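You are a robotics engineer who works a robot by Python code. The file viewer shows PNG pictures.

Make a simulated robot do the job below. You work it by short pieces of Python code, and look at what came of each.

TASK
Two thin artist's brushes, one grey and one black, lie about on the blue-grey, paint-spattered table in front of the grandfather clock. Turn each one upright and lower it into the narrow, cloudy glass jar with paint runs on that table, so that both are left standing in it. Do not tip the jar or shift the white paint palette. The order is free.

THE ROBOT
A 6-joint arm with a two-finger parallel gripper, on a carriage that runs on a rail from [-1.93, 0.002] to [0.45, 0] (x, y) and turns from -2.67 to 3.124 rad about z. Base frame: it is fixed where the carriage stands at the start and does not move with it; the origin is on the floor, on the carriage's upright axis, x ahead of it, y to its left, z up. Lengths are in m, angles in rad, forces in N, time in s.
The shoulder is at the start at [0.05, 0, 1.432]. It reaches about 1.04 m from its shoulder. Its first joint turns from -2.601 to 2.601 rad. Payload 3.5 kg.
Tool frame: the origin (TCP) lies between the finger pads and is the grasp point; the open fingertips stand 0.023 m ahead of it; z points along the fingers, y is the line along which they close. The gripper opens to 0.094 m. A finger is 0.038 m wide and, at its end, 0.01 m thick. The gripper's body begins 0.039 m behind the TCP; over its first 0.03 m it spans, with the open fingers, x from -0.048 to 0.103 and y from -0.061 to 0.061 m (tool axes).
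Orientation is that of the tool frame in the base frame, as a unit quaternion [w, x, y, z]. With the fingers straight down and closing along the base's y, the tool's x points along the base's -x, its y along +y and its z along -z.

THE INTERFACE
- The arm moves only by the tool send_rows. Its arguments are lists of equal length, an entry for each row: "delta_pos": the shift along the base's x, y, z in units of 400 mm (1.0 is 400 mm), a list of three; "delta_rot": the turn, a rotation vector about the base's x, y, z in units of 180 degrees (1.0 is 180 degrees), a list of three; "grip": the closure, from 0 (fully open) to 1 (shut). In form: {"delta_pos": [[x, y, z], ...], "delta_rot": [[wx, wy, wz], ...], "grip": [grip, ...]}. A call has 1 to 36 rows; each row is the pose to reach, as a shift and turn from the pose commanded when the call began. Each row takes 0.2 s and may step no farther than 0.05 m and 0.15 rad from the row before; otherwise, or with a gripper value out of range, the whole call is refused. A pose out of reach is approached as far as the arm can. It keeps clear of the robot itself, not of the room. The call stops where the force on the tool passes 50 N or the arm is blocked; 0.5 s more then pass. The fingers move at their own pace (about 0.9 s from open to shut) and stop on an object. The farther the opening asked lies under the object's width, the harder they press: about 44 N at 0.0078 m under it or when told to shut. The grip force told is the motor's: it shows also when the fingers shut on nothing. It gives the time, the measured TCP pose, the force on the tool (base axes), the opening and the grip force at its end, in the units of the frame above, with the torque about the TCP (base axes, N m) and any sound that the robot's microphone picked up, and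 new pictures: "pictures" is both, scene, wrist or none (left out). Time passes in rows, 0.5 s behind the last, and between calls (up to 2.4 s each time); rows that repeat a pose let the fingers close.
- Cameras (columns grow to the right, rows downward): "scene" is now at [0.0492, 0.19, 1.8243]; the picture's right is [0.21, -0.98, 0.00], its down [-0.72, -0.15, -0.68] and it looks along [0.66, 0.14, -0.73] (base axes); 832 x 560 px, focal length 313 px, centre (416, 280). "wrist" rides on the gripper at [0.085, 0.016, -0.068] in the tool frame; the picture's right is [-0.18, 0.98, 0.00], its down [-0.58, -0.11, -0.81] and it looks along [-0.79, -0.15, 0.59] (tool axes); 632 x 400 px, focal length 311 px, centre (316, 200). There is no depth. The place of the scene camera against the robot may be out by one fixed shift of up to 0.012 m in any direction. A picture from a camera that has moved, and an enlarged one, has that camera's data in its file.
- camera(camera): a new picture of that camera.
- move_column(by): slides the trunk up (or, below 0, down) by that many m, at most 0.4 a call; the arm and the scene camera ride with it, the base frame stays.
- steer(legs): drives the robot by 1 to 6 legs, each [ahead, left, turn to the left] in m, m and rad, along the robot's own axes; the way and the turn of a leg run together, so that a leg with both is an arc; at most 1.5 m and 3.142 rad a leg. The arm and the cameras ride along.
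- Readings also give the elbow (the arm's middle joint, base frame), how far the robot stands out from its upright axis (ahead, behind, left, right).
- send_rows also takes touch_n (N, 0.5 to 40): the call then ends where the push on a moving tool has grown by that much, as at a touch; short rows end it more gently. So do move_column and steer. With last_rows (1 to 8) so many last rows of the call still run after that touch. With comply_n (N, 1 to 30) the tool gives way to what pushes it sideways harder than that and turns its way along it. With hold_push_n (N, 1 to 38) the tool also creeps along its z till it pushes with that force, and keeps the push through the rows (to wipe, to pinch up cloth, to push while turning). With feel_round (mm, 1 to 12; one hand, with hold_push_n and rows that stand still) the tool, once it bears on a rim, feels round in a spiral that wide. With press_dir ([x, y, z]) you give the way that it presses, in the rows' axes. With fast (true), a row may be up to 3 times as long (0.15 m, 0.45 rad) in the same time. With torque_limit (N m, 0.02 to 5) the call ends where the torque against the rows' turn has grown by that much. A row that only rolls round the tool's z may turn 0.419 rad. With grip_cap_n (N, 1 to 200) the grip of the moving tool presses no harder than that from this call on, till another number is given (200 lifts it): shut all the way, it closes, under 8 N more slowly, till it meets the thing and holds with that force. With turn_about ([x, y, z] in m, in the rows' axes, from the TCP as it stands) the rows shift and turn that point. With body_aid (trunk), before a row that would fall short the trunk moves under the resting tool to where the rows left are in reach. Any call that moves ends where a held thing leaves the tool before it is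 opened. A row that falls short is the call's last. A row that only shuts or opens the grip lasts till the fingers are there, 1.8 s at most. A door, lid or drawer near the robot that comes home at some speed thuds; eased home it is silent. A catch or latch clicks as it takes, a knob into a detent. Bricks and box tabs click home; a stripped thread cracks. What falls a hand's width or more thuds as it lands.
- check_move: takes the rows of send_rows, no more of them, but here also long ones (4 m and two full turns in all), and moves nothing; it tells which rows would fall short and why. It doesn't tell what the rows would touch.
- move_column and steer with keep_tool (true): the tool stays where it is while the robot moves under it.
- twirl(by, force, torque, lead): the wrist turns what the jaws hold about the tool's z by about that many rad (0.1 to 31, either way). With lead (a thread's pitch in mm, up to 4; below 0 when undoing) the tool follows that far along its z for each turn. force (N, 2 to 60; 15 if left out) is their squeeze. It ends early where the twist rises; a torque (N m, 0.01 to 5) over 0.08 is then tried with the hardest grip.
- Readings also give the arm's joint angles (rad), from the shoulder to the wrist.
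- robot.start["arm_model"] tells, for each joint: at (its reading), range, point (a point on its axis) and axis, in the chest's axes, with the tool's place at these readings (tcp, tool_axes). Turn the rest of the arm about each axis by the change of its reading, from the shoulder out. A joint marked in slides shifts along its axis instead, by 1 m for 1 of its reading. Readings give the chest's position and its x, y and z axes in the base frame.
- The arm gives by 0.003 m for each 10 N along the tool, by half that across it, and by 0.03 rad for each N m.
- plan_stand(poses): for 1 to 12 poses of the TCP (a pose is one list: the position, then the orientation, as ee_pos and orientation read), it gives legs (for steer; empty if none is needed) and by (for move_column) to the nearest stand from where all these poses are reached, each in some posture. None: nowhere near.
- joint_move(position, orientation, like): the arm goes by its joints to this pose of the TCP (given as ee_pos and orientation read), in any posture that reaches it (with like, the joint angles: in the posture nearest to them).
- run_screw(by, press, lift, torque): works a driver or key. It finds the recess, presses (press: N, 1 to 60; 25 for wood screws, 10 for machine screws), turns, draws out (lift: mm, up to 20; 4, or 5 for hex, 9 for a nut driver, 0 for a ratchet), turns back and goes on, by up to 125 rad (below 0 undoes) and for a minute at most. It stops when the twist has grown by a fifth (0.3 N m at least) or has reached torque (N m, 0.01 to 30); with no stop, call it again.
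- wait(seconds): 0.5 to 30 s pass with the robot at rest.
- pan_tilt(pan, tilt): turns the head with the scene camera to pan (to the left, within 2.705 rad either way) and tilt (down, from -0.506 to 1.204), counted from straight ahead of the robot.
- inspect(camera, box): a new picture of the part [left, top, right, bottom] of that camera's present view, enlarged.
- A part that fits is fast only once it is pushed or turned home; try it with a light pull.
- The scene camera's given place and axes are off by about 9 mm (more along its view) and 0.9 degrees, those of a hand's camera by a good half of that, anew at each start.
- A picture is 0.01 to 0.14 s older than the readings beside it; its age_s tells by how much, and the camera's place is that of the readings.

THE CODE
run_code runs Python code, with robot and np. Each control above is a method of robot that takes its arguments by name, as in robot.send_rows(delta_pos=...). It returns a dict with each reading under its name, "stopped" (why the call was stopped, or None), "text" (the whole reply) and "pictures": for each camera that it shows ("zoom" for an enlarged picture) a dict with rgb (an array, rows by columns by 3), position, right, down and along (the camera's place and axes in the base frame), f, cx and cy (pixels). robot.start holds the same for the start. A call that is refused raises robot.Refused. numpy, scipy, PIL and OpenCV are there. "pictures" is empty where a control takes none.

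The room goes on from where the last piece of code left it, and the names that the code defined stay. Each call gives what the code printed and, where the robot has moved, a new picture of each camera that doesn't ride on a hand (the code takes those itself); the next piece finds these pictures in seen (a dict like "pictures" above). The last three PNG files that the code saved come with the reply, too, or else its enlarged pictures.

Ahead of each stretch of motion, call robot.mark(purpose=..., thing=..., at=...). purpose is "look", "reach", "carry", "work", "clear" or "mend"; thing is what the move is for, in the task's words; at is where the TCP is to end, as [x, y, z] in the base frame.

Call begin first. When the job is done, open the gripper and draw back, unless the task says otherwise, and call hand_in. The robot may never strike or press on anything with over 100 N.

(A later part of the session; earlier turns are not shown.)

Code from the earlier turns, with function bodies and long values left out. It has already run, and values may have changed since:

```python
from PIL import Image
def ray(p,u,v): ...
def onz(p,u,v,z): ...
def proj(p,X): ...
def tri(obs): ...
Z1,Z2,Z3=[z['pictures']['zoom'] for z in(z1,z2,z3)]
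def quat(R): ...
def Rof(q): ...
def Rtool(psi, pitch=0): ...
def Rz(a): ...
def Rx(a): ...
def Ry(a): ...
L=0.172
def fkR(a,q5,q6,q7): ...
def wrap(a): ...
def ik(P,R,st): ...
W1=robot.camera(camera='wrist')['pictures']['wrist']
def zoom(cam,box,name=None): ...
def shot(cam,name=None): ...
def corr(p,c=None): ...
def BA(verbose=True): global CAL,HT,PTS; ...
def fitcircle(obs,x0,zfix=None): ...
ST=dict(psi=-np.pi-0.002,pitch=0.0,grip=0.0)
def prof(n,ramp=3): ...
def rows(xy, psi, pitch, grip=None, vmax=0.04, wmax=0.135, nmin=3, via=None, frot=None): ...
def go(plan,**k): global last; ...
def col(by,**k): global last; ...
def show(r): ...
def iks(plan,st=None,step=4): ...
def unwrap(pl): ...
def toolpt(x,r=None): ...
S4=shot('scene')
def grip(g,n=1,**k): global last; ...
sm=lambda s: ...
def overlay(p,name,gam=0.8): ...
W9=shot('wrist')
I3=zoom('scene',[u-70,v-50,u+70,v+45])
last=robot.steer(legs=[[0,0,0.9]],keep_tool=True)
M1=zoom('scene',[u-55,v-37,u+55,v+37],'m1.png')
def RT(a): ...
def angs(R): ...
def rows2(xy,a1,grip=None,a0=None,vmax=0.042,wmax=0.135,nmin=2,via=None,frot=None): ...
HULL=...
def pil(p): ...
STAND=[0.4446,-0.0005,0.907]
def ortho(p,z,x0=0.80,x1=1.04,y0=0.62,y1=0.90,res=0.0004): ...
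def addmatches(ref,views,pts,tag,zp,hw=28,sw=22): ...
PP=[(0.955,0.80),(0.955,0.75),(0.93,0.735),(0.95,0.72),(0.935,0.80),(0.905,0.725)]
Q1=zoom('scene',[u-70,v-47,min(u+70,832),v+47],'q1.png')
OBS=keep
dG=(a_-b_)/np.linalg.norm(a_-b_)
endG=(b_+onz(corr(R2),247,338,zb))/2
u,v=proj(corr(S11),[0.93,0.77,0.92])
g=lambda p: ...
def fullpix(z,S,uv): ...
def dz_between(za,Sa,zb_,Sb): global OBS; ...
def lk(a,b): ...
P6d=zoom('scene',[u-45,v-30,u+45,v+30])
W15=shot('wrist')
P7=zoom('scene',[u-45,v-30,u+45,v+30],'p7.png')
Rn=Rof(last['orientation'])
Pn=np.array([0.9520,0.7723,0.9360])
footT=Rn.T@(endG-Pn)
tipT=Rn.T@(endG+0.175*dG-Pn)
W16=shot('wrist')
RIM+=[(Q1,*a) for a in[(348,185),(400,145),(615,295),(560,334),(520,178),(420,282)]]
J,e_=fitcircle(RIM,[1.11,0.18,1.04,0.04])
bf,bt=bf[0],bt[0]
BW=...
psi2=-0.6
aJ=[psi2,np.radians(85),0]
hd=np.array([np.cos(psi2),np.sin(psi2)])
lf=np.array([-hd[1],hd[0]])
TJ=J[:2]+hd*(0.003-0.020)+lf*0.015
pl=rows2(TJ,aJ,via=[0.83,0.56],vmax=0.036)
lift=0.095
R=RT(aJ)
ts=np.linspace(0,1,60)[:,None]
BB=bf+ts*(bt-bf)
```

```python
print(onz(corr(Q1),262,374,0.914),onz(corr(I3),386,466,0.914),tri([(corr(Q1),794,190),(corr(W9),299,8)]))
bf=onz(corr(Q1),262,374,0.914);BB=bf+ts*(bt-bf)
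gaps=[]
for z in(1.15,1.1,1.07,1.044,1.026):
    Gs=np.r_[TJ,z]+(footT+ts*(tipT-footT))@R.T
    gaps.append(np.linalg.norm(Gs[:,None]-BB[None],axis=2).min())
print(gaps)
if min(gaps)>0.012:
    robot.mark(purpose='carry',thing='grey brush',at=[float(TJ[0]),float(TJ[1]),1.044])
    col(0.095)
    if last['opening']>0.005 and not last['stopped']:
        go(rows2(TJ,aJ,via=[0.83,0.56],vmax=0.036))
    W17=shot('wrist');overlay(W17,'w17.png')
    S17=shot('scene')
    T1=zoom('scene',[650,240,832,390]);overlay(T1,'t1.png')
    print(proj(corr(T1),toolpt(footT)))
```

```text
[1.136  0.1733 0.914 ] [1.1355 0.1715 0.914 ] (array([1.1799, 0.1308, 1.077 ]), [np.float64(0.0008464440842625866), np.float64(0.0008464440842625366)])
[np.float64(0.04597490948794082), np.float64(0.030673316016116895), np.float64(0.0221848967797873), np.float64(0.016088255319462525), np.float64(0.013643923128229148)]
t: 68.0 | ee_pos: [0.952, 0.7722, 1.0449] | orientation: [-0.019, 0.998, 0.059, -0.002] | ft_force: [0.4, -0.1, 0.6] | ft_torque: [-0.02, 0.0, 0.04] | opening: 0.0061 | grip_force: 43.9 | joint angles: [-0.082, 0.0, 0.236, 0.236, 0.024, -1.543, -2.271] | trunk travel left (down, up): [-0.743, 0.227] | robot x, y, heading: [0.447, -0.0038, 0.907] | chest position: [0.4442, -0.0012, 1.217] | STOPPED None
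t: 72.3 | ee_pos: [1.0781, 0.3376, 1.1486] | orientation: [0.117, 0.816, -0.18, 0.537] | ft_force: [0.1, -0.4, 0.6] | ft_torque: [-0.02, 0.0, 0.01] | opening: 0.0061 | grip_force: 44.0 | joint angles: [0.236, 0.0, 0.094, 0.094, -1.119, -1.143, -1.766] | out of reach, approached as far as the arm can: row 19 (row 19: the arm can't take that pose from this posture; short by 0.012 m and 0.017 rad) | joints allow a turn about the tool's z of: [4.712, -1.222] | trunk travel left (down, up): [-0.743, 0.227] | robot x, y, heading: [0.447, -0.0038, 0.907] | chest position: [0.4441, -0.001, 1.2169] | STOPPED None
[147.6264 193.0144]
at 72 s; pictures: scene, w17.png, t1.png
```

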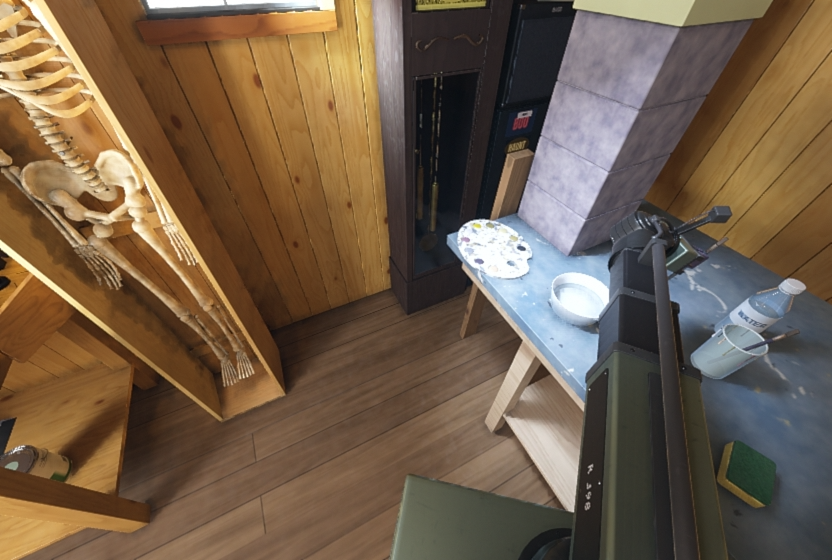

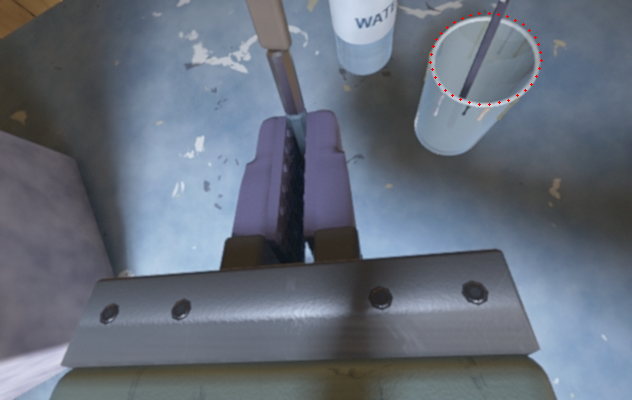

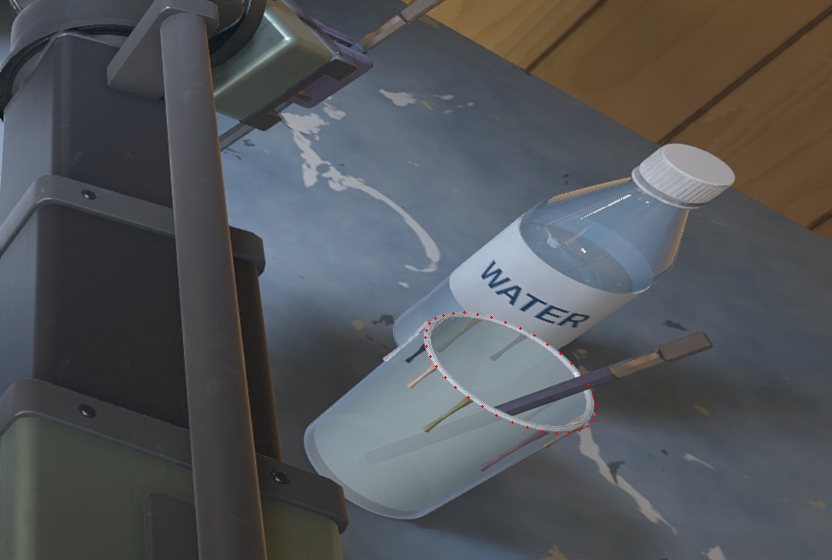

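```python
import copy
ST['a']=angs(Rof(last['orientation']));print(ST['a'])
pl=rows2(TJ,aJ,vmax=0.036)
iks(pl,STAND,2)
def withdz(pl,dz):
    q=copy.deepcopy(pl);n=len(q[0]['grip'])
    for s,r_ in zip(prof(n),q[0]['delta_pos']): r_[2]+=float(s*dz/0.4)
    return q
for dz in(-3,-2,-1,-.5,0,.5,1,2,3):
    print(dz,robot.check_move(**withdz(pl,dz/1000)[0])['text'][:140])
```

```text
[-0.4382  1.1636  0.006 ]
0 [1.0781 0.3376 1.1486] {'q1': 0.236, 'r': 0.5865, 'zw': 1.2167, 'q5': -1.121, 'q6': -1.144, 'q7': -1.766}
2 [1.0878 0.3152 1.1563] {'q1': 0.268, 'r': 0.5828, 'zw': 1.2167, 'q5': -1.171, 'q6': -1.128, 'q7': -1.748}
4 [1.1087 0.2635 1.1746] {'q1': 0.346, 'r': 0.5767, 'zw': 1.2167, 'q5': -1.292, 'q6': -1.093, 'q7': -1.701}
6 [1.127  0.2126 1.1935] {'q1': 0.425, 'r': 0.574, 'zw': 1.2167, 'q5': -1.416, 'q6': -1.062, 'q7': -1.647}
8 [1.134  0.1911 1.2017] {'q1': 0.458, 'r': 0.574, 'zw': 1.2167, 'q5': -1.47, 'q6': -1.051, 'q7': -1.621}
8 [1.134  0.1911 1.2017] {'q1': 0.458, 'r': 0.574, 'zw': 1.2167, 'q5': -1.47, 'q6': -1.051, 'q7': -1.621}
-3 would fall short: row 4, 5, 6, 7, 8 (row 4: the arm can't take that pose from this posture; short by 0.033 m and 0.07 rad; no clear posture 
-2 would fall short: row 4, 5, 6, 7, 8 (row 4: the arm can't take that pose from this posture; short by 0.011 m and 0.035 rad; no clear posture
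-1 would fall short: row 5, 6, 7, 8 (row 5: the arm can't take that pose from this posture; short by 0.021 m and 0.052 rad; no clear posture re
-0.5 would fall short: row 5, 6, 7, 8 (row 5: the arm can't take that pose from this posture; short by 0.021 m and 0.052 rad; no clear posture re
0 would fall short: row 5, 6, 7 (row 5: the arm can't take that pose from this posture; short by 0.01 m and 0.035 rad; no clear posture reache
0.5 every row is in reach
1 every row is in reach
2 every row is in reach
3 every row is in reach
at 72 s; pictures: scene
```

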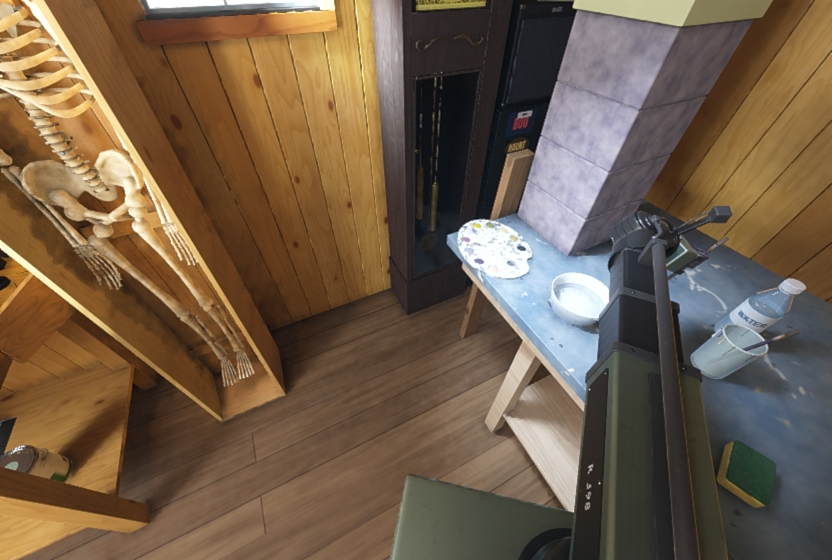

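```python
shp=np.array([STAND[0]+0.05*np.cos(STAND[2]),STAND[1]+0.05*np.sin(STAND[2])])
Wc=(np.array(last['ee_pos'])-L*Rof(last['orientation'])[:,2])[:2]
oks=[]
for rr in(0.866,0.870,0.874,0.878,0.882,0.886):
    dd=shp+rr*np.array([np.cos(1.2),np.sin(1.2)])-Wc
    t_=robot.check_move(delta_pos=[[0,0,0.0015/0.4],[dd[0]/0.4,dd[1]/0.4,0.0015/0.4]],delta_rot=[[0,0,0]]*2,grip=[1,1])['text'];print(rr,t_[:120]);oks.append(t_.startswith('every'))
if oks[1] and not oks[3]:
    go(withdz(pl,0.002))
    W17=shot('wrist');overlay(W17,'w17.png')
    T1=zoom('scene',[650,240,832,390]);overlay(T1,'t1.png')
    print(toolpt(footT),proj(corr(T1),toolpt(footT)),Rof(last['orientation']))
```

```text
0.866 every row is in reach
0.87 every row is in reach
0.874 every row is in reach
0.878 would fall short: row 2 (row 2: joint 2, 3 at its end (1 is at the shoulder); short by 0.008 m and 0.0 rad; no clear pos
0.882 would fall short: row 2 (row 2: joint 2, 3 at its end (1 is at the shoulder); short by 0.012 m and 0.0 rad; no clear pos
0.886 would fall short: row 2 (row 2: joint 2, 3 at its end (1 is at the shoulder); short by 0.018 m and 0.0 rad; no clear pos
t: 74.4 | ee_pos: [1.1346, 0.1912, 1.201] | orientation: [0.199, 0.706, -0.219, 0.644] | ft_force: [0.0, -0.2, 0.0] | ft_torque: [-0.03, 0.0, -0.04] | opening: 0.0061 | grip_force: 44.3 | joint angles: [0.459, 0.0, 0.087, 0.087, -1.466, -1.051, -1.621] | joints allow a turn about the tool's z of: [4.538, -1.396] | trunk travel left (down, up): [-0.743, 0.227] | robot x, y, heading: [0.447, -0.0038, 0.907] | chest position: [0.4442, -0.001, 1.2166] | STOPPED None
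[1.1424 0.186  1.0868] [568.6705 280.4631] [[ 0.0753 -0.5651  0.8216]
 [-0.0529 -0.825  -0.5626]
 [ 0.9958 -0.0011 -0.092 ]]
at 74 s; pictures: scene, w17.png, t1.png
```

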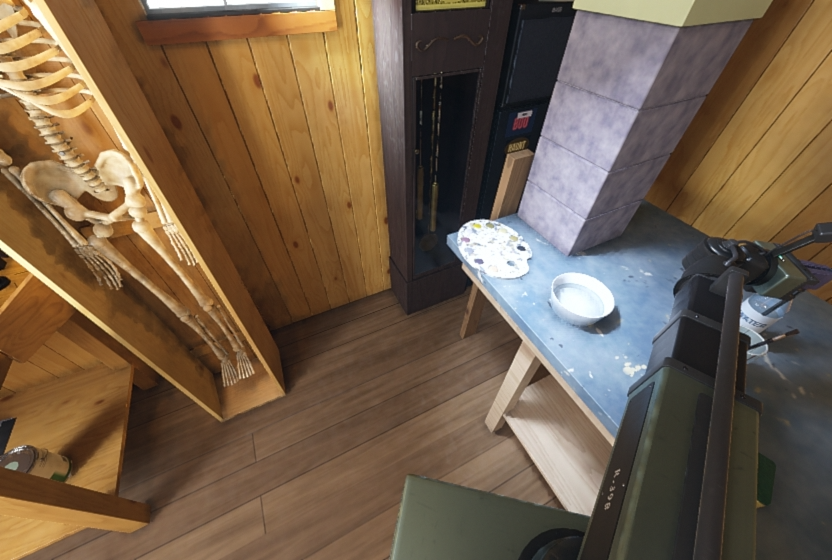

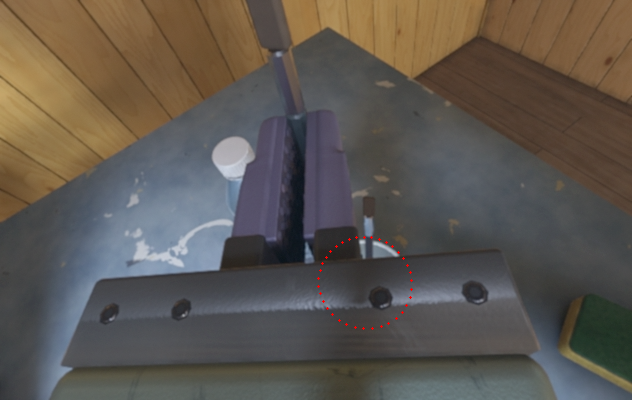

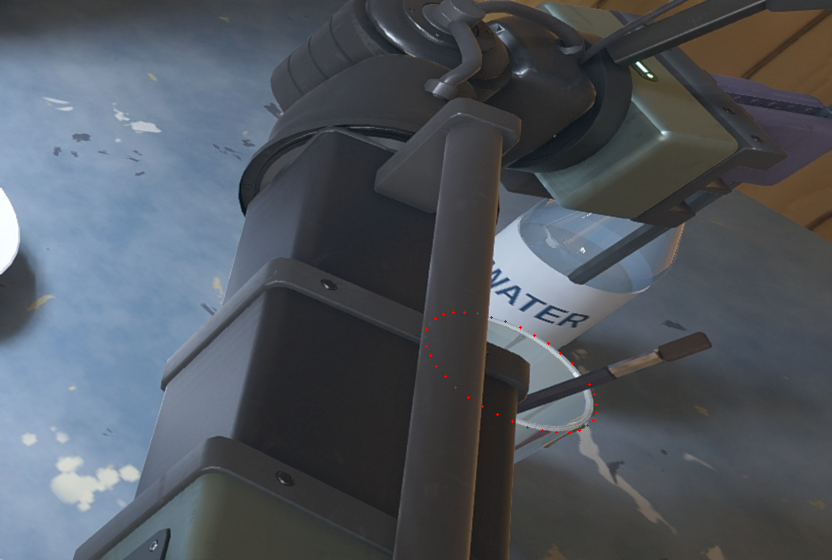

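```python
col(-0.13)
W18=shot('wrist');overlay(W18,'w18.png')
if not last['stopped'] and np.linalg.norm(last['ft_force'])<2.2:
    col(-0.026,touch_n=2.5)
W19=shot('wrist');overlay(W19,'w19.png')
T2=zoom('scene',[680,230,832,370]);overlay(T2,'t2.png')
```

```text
t: 76.2 | ee_pos: [1.135, 0.1906, 1.0715] | orientation: [0.199, 0.706, -0.219, 0.644] | ft_force: [-0.2, 0.4, -0.1] | ft_torque: [0.01, -0.01, 0.02] | opening: 0.0061 | grip_force: 43.7 | joint angles: [0.459, 0.0, 0.087, 0.087, -1.468, -1.051, -1.62] | trunk travel left (down, up): [-0.613, 0.357] | robot x, y, heading: [0.447, -0.0038, 0.907] | chest position: [0.4442, -0.0012, 1.0862] | STOPPED None
t: 78.3 | ee_pos: [1.1341, 0.1916, 1.0447] | orientation: [0.198, 0.706, -0.219, 0.644] | ft_force: [0.2, -0.6, -0.2] | ft_torque: [0.03, 0.0, 0.0] | opening: 0.0061 | grip_force: 44.1 | joint angles: [0.459, 0.0, 0.087, 0.087, -1.466, -1.051, -1.621] | trunk travel left (down, up): [-0.587, 0.383] | robot x, y, heading: [0.447, -0.0038, 0.907] | chest position: [0.4448, -0.0, 1.0599] | STOPPED None
at 78 s; pictures: scene, w18.png, w19.png, t2.png
```

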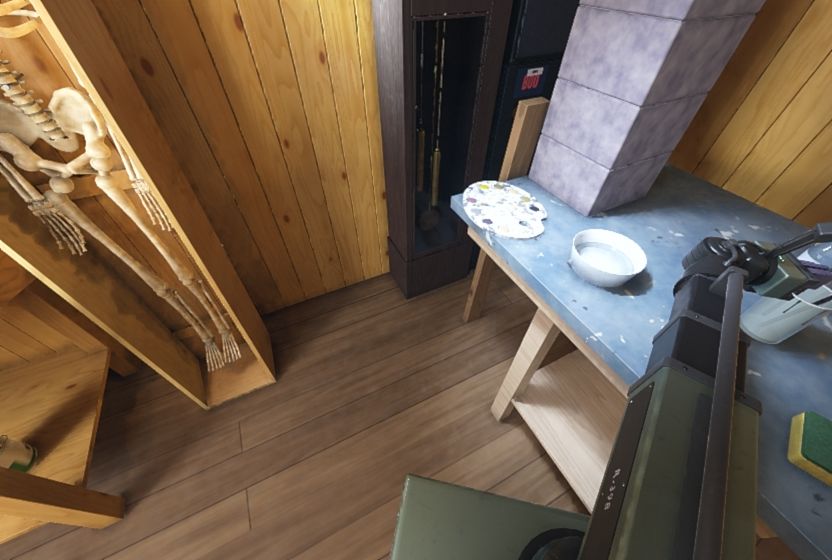

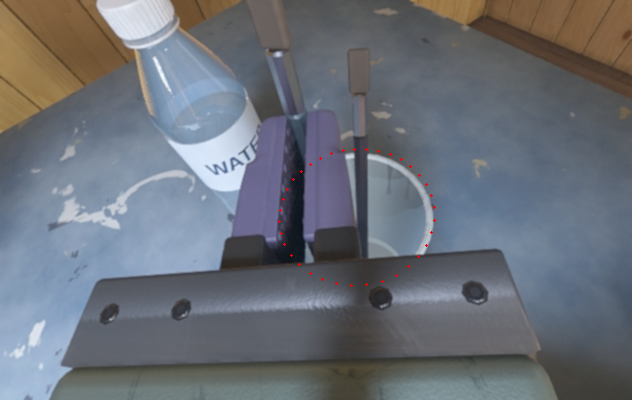

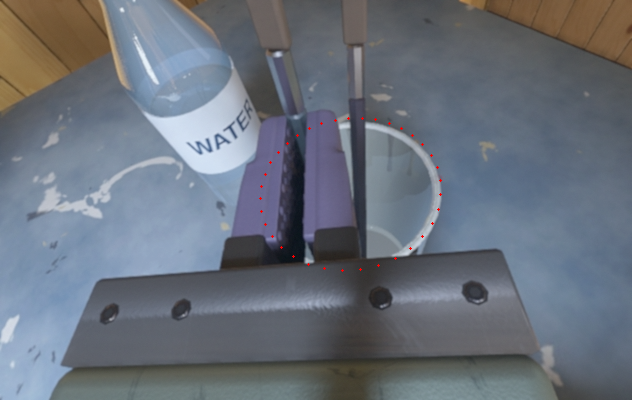

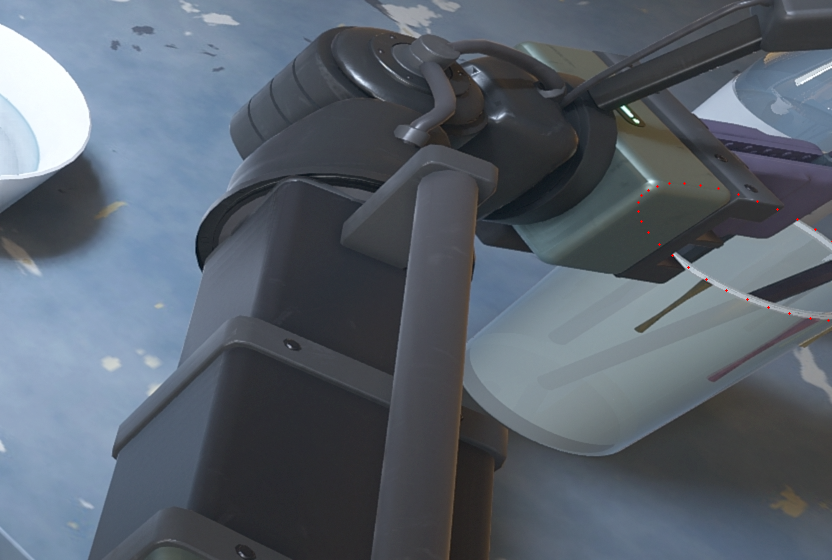

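```python
robot.mark(purpose='clear',thing='grey brush',at=last['ee_pos'])
grip(0.74)
W20=shot('wrist');overlay(W20,'w20.png')
T3=zoom('scene',[680,230,832,370]);overlay(T3,'t3.png')
```

```text
t: 79.0 | ee_pos: [1.1341, 0.1916, 1.0451] | orientation: [0.199, 0.705, -0.219, 0.644] | ft_force: [0.6, 0.2, 0.2] | mean force: [-0.05, 0.15, -0.07] | ft_torque: [-0.01, -0.02, -0.02] | opening: 0.0243 | grip_force: 0.0 | joint angles: [0.459, 0.0, 0.087, 0.087, -1.468, -1.051, -1.62] | joints allow a turn about the tool's z of: [4.538, -1.396] | trunk travel left (down, up): [-0.587, 0.383] | robot x, y, heading: [0.447, -0.0038, 0.907] | chest position: [0.4448, -0.0, 1.0601] | STOPPED None
at 79 s; pictures: scene, w20.png, t3.png
```

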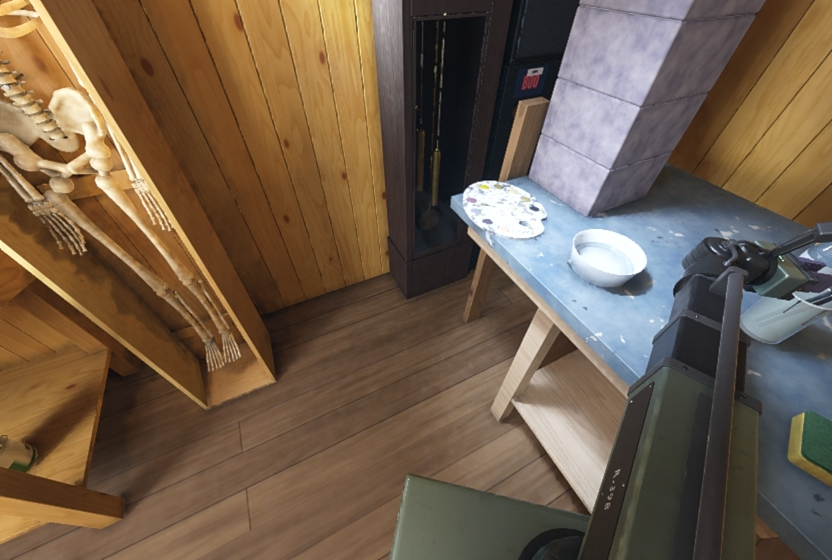

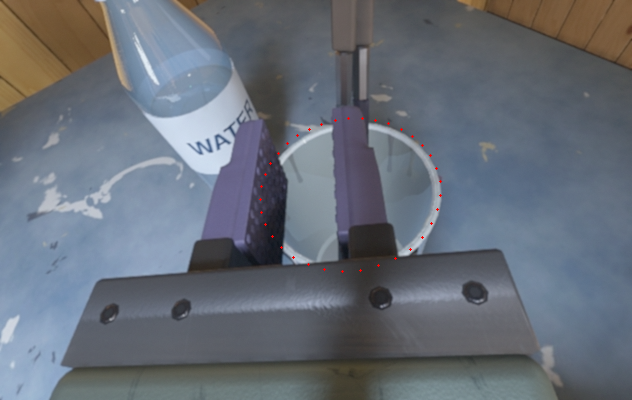

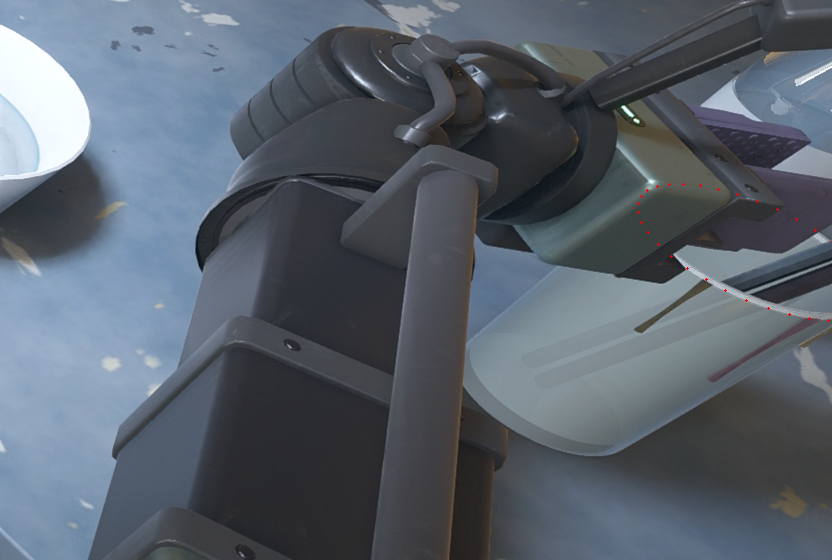

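```python
back=np.array(last['ee_pos'][:2])-0.13*hd
robot.mark(purpose='clear',thing='grey brush',at=[float(back[0]),float(back[1]),1.165])
col(0.12)
ST['a']=np.array(aJ)
pl=rows2(back,aJ,grip=0.0,vmax=0.035)
c=robot.check_move(**pl[0])['text'];print(c)
if c.startswith('every'): go(pl)
W21=shot('wrist');overlay(W21,'w21.png')
S21=shot('scene')
u,v=proj(corr(S21),[J[0],J[1],0.99])
U1=zoom('scene',[min(u-70,692),v-47,min(u+70,832),v+47]);overlay(U1,'u1.png')
u,v=proj(corr(S21),[0.92,0.76,0.91])
U2=zoom('scene',[u-55,v-37,u+55,v+37],'u2.png')
keep=dict(OBS);addmatches(M1,[U2],PP,'zz',0.9123);OBS=keep
```

```text
t: 81.0 | ee_pos: [1.1336, 0.1904, 1.1669] | orientation: [0.198, 0.706, -0.219, 0.644] | ft_force: [-0.7, 0.5, -0.7] | ft_torque: [0.01, 0.0, 0.01] | opening: 0.0243 | grip_force: 0.1 | joint angles: [0.459, 0.0, 0.087, 0.087, -1.464, -1.051, -1.621] | trunk travel left (down, up): [-0.707, 0.263] | robot x, y, heading: [0.447, -0.0038, 0.907] | chest position: [0.4453, -0.0006, 1.1831] | STOPPED None
every row is in reach
t: 82.7 | ee_pos: [1.027, 0.2677, 1.1663] | orientation: [0.2, 0.704, -0.22, 0.645] | ft_force: [0.0, -1.0, 0.6] | ft_torque: [0.02, -0.02, 0.01] | opening: 0.0941 | grip_force: 0.1 | joint angles: [0.237, 0.0, 0.063, 0.063, -1.478, -1.274, -1.595] | joints allow a turn about the tool's z of: [4.538, -1.396] | trunk travel left (down, up): [-0.707, 0.263] | robot x, y, heading: [0.447, -0.0038, 0.907] | chest position: [0.445, -0.0013, 1.1825] | STOPPED None
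0.955 0.8 [(0, 0, 1.0)]
0.955 0.75 [(0, 0, 1.0)]
0.93 0.735 [(0, 0, 1.0)]
0.95 0.72 [(0, 0, 1.0)]
0.935 0.8 [(0, 0, 1.0)]
0.905 0.725 [(0, 0, 1.0)]
at 83 s; pictures: scene, w21.png, u1.png, u2.png
```

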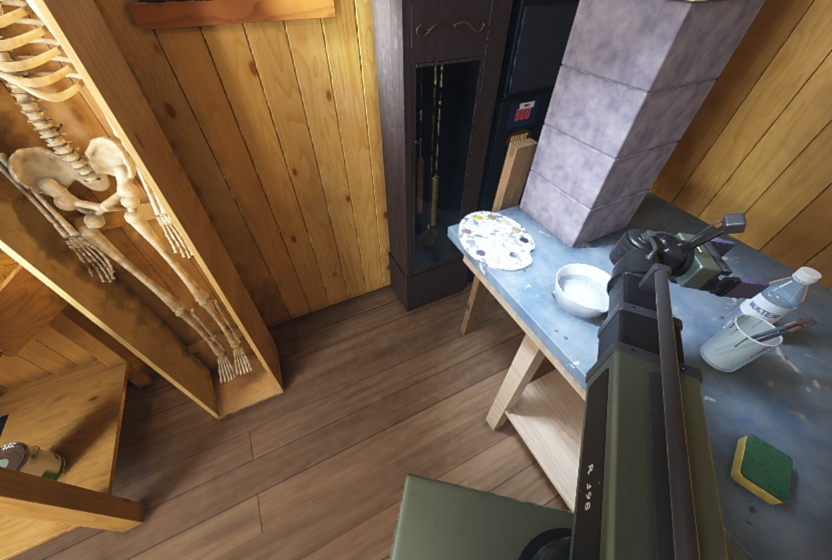

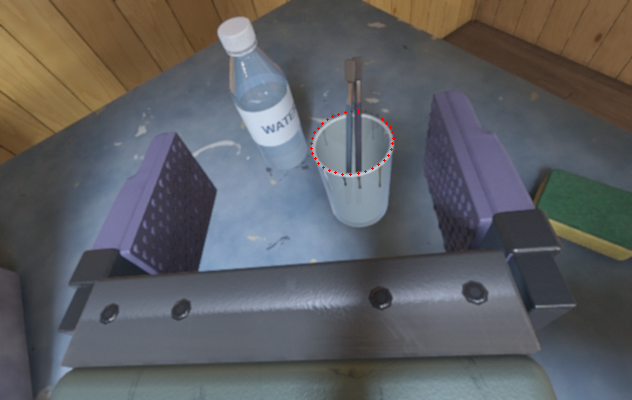

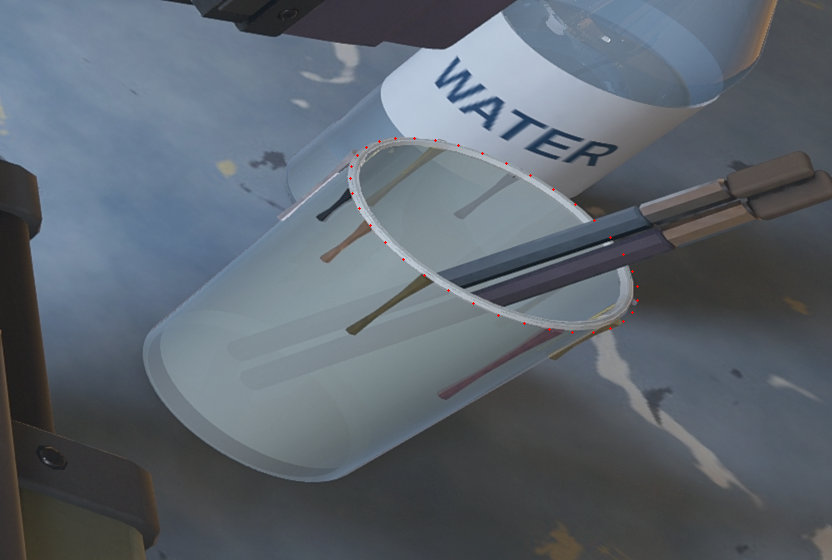

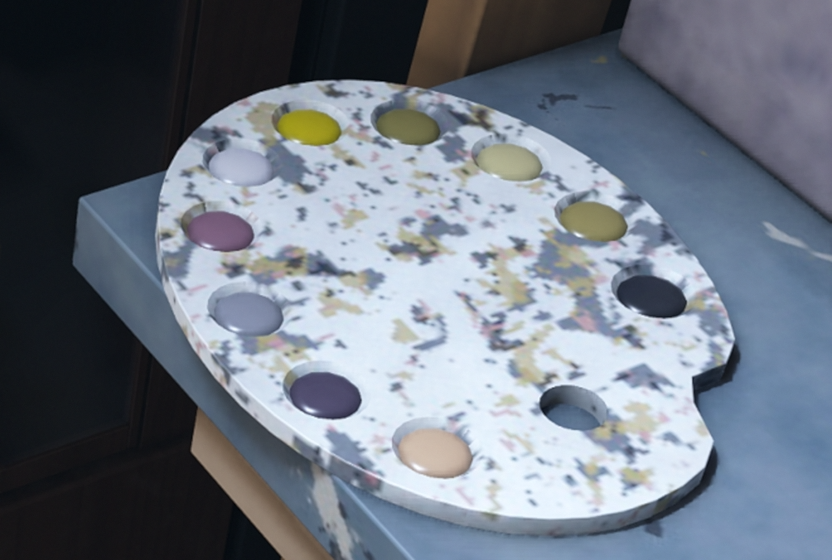

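Request:
hand_in()

```text
Handed in.
```

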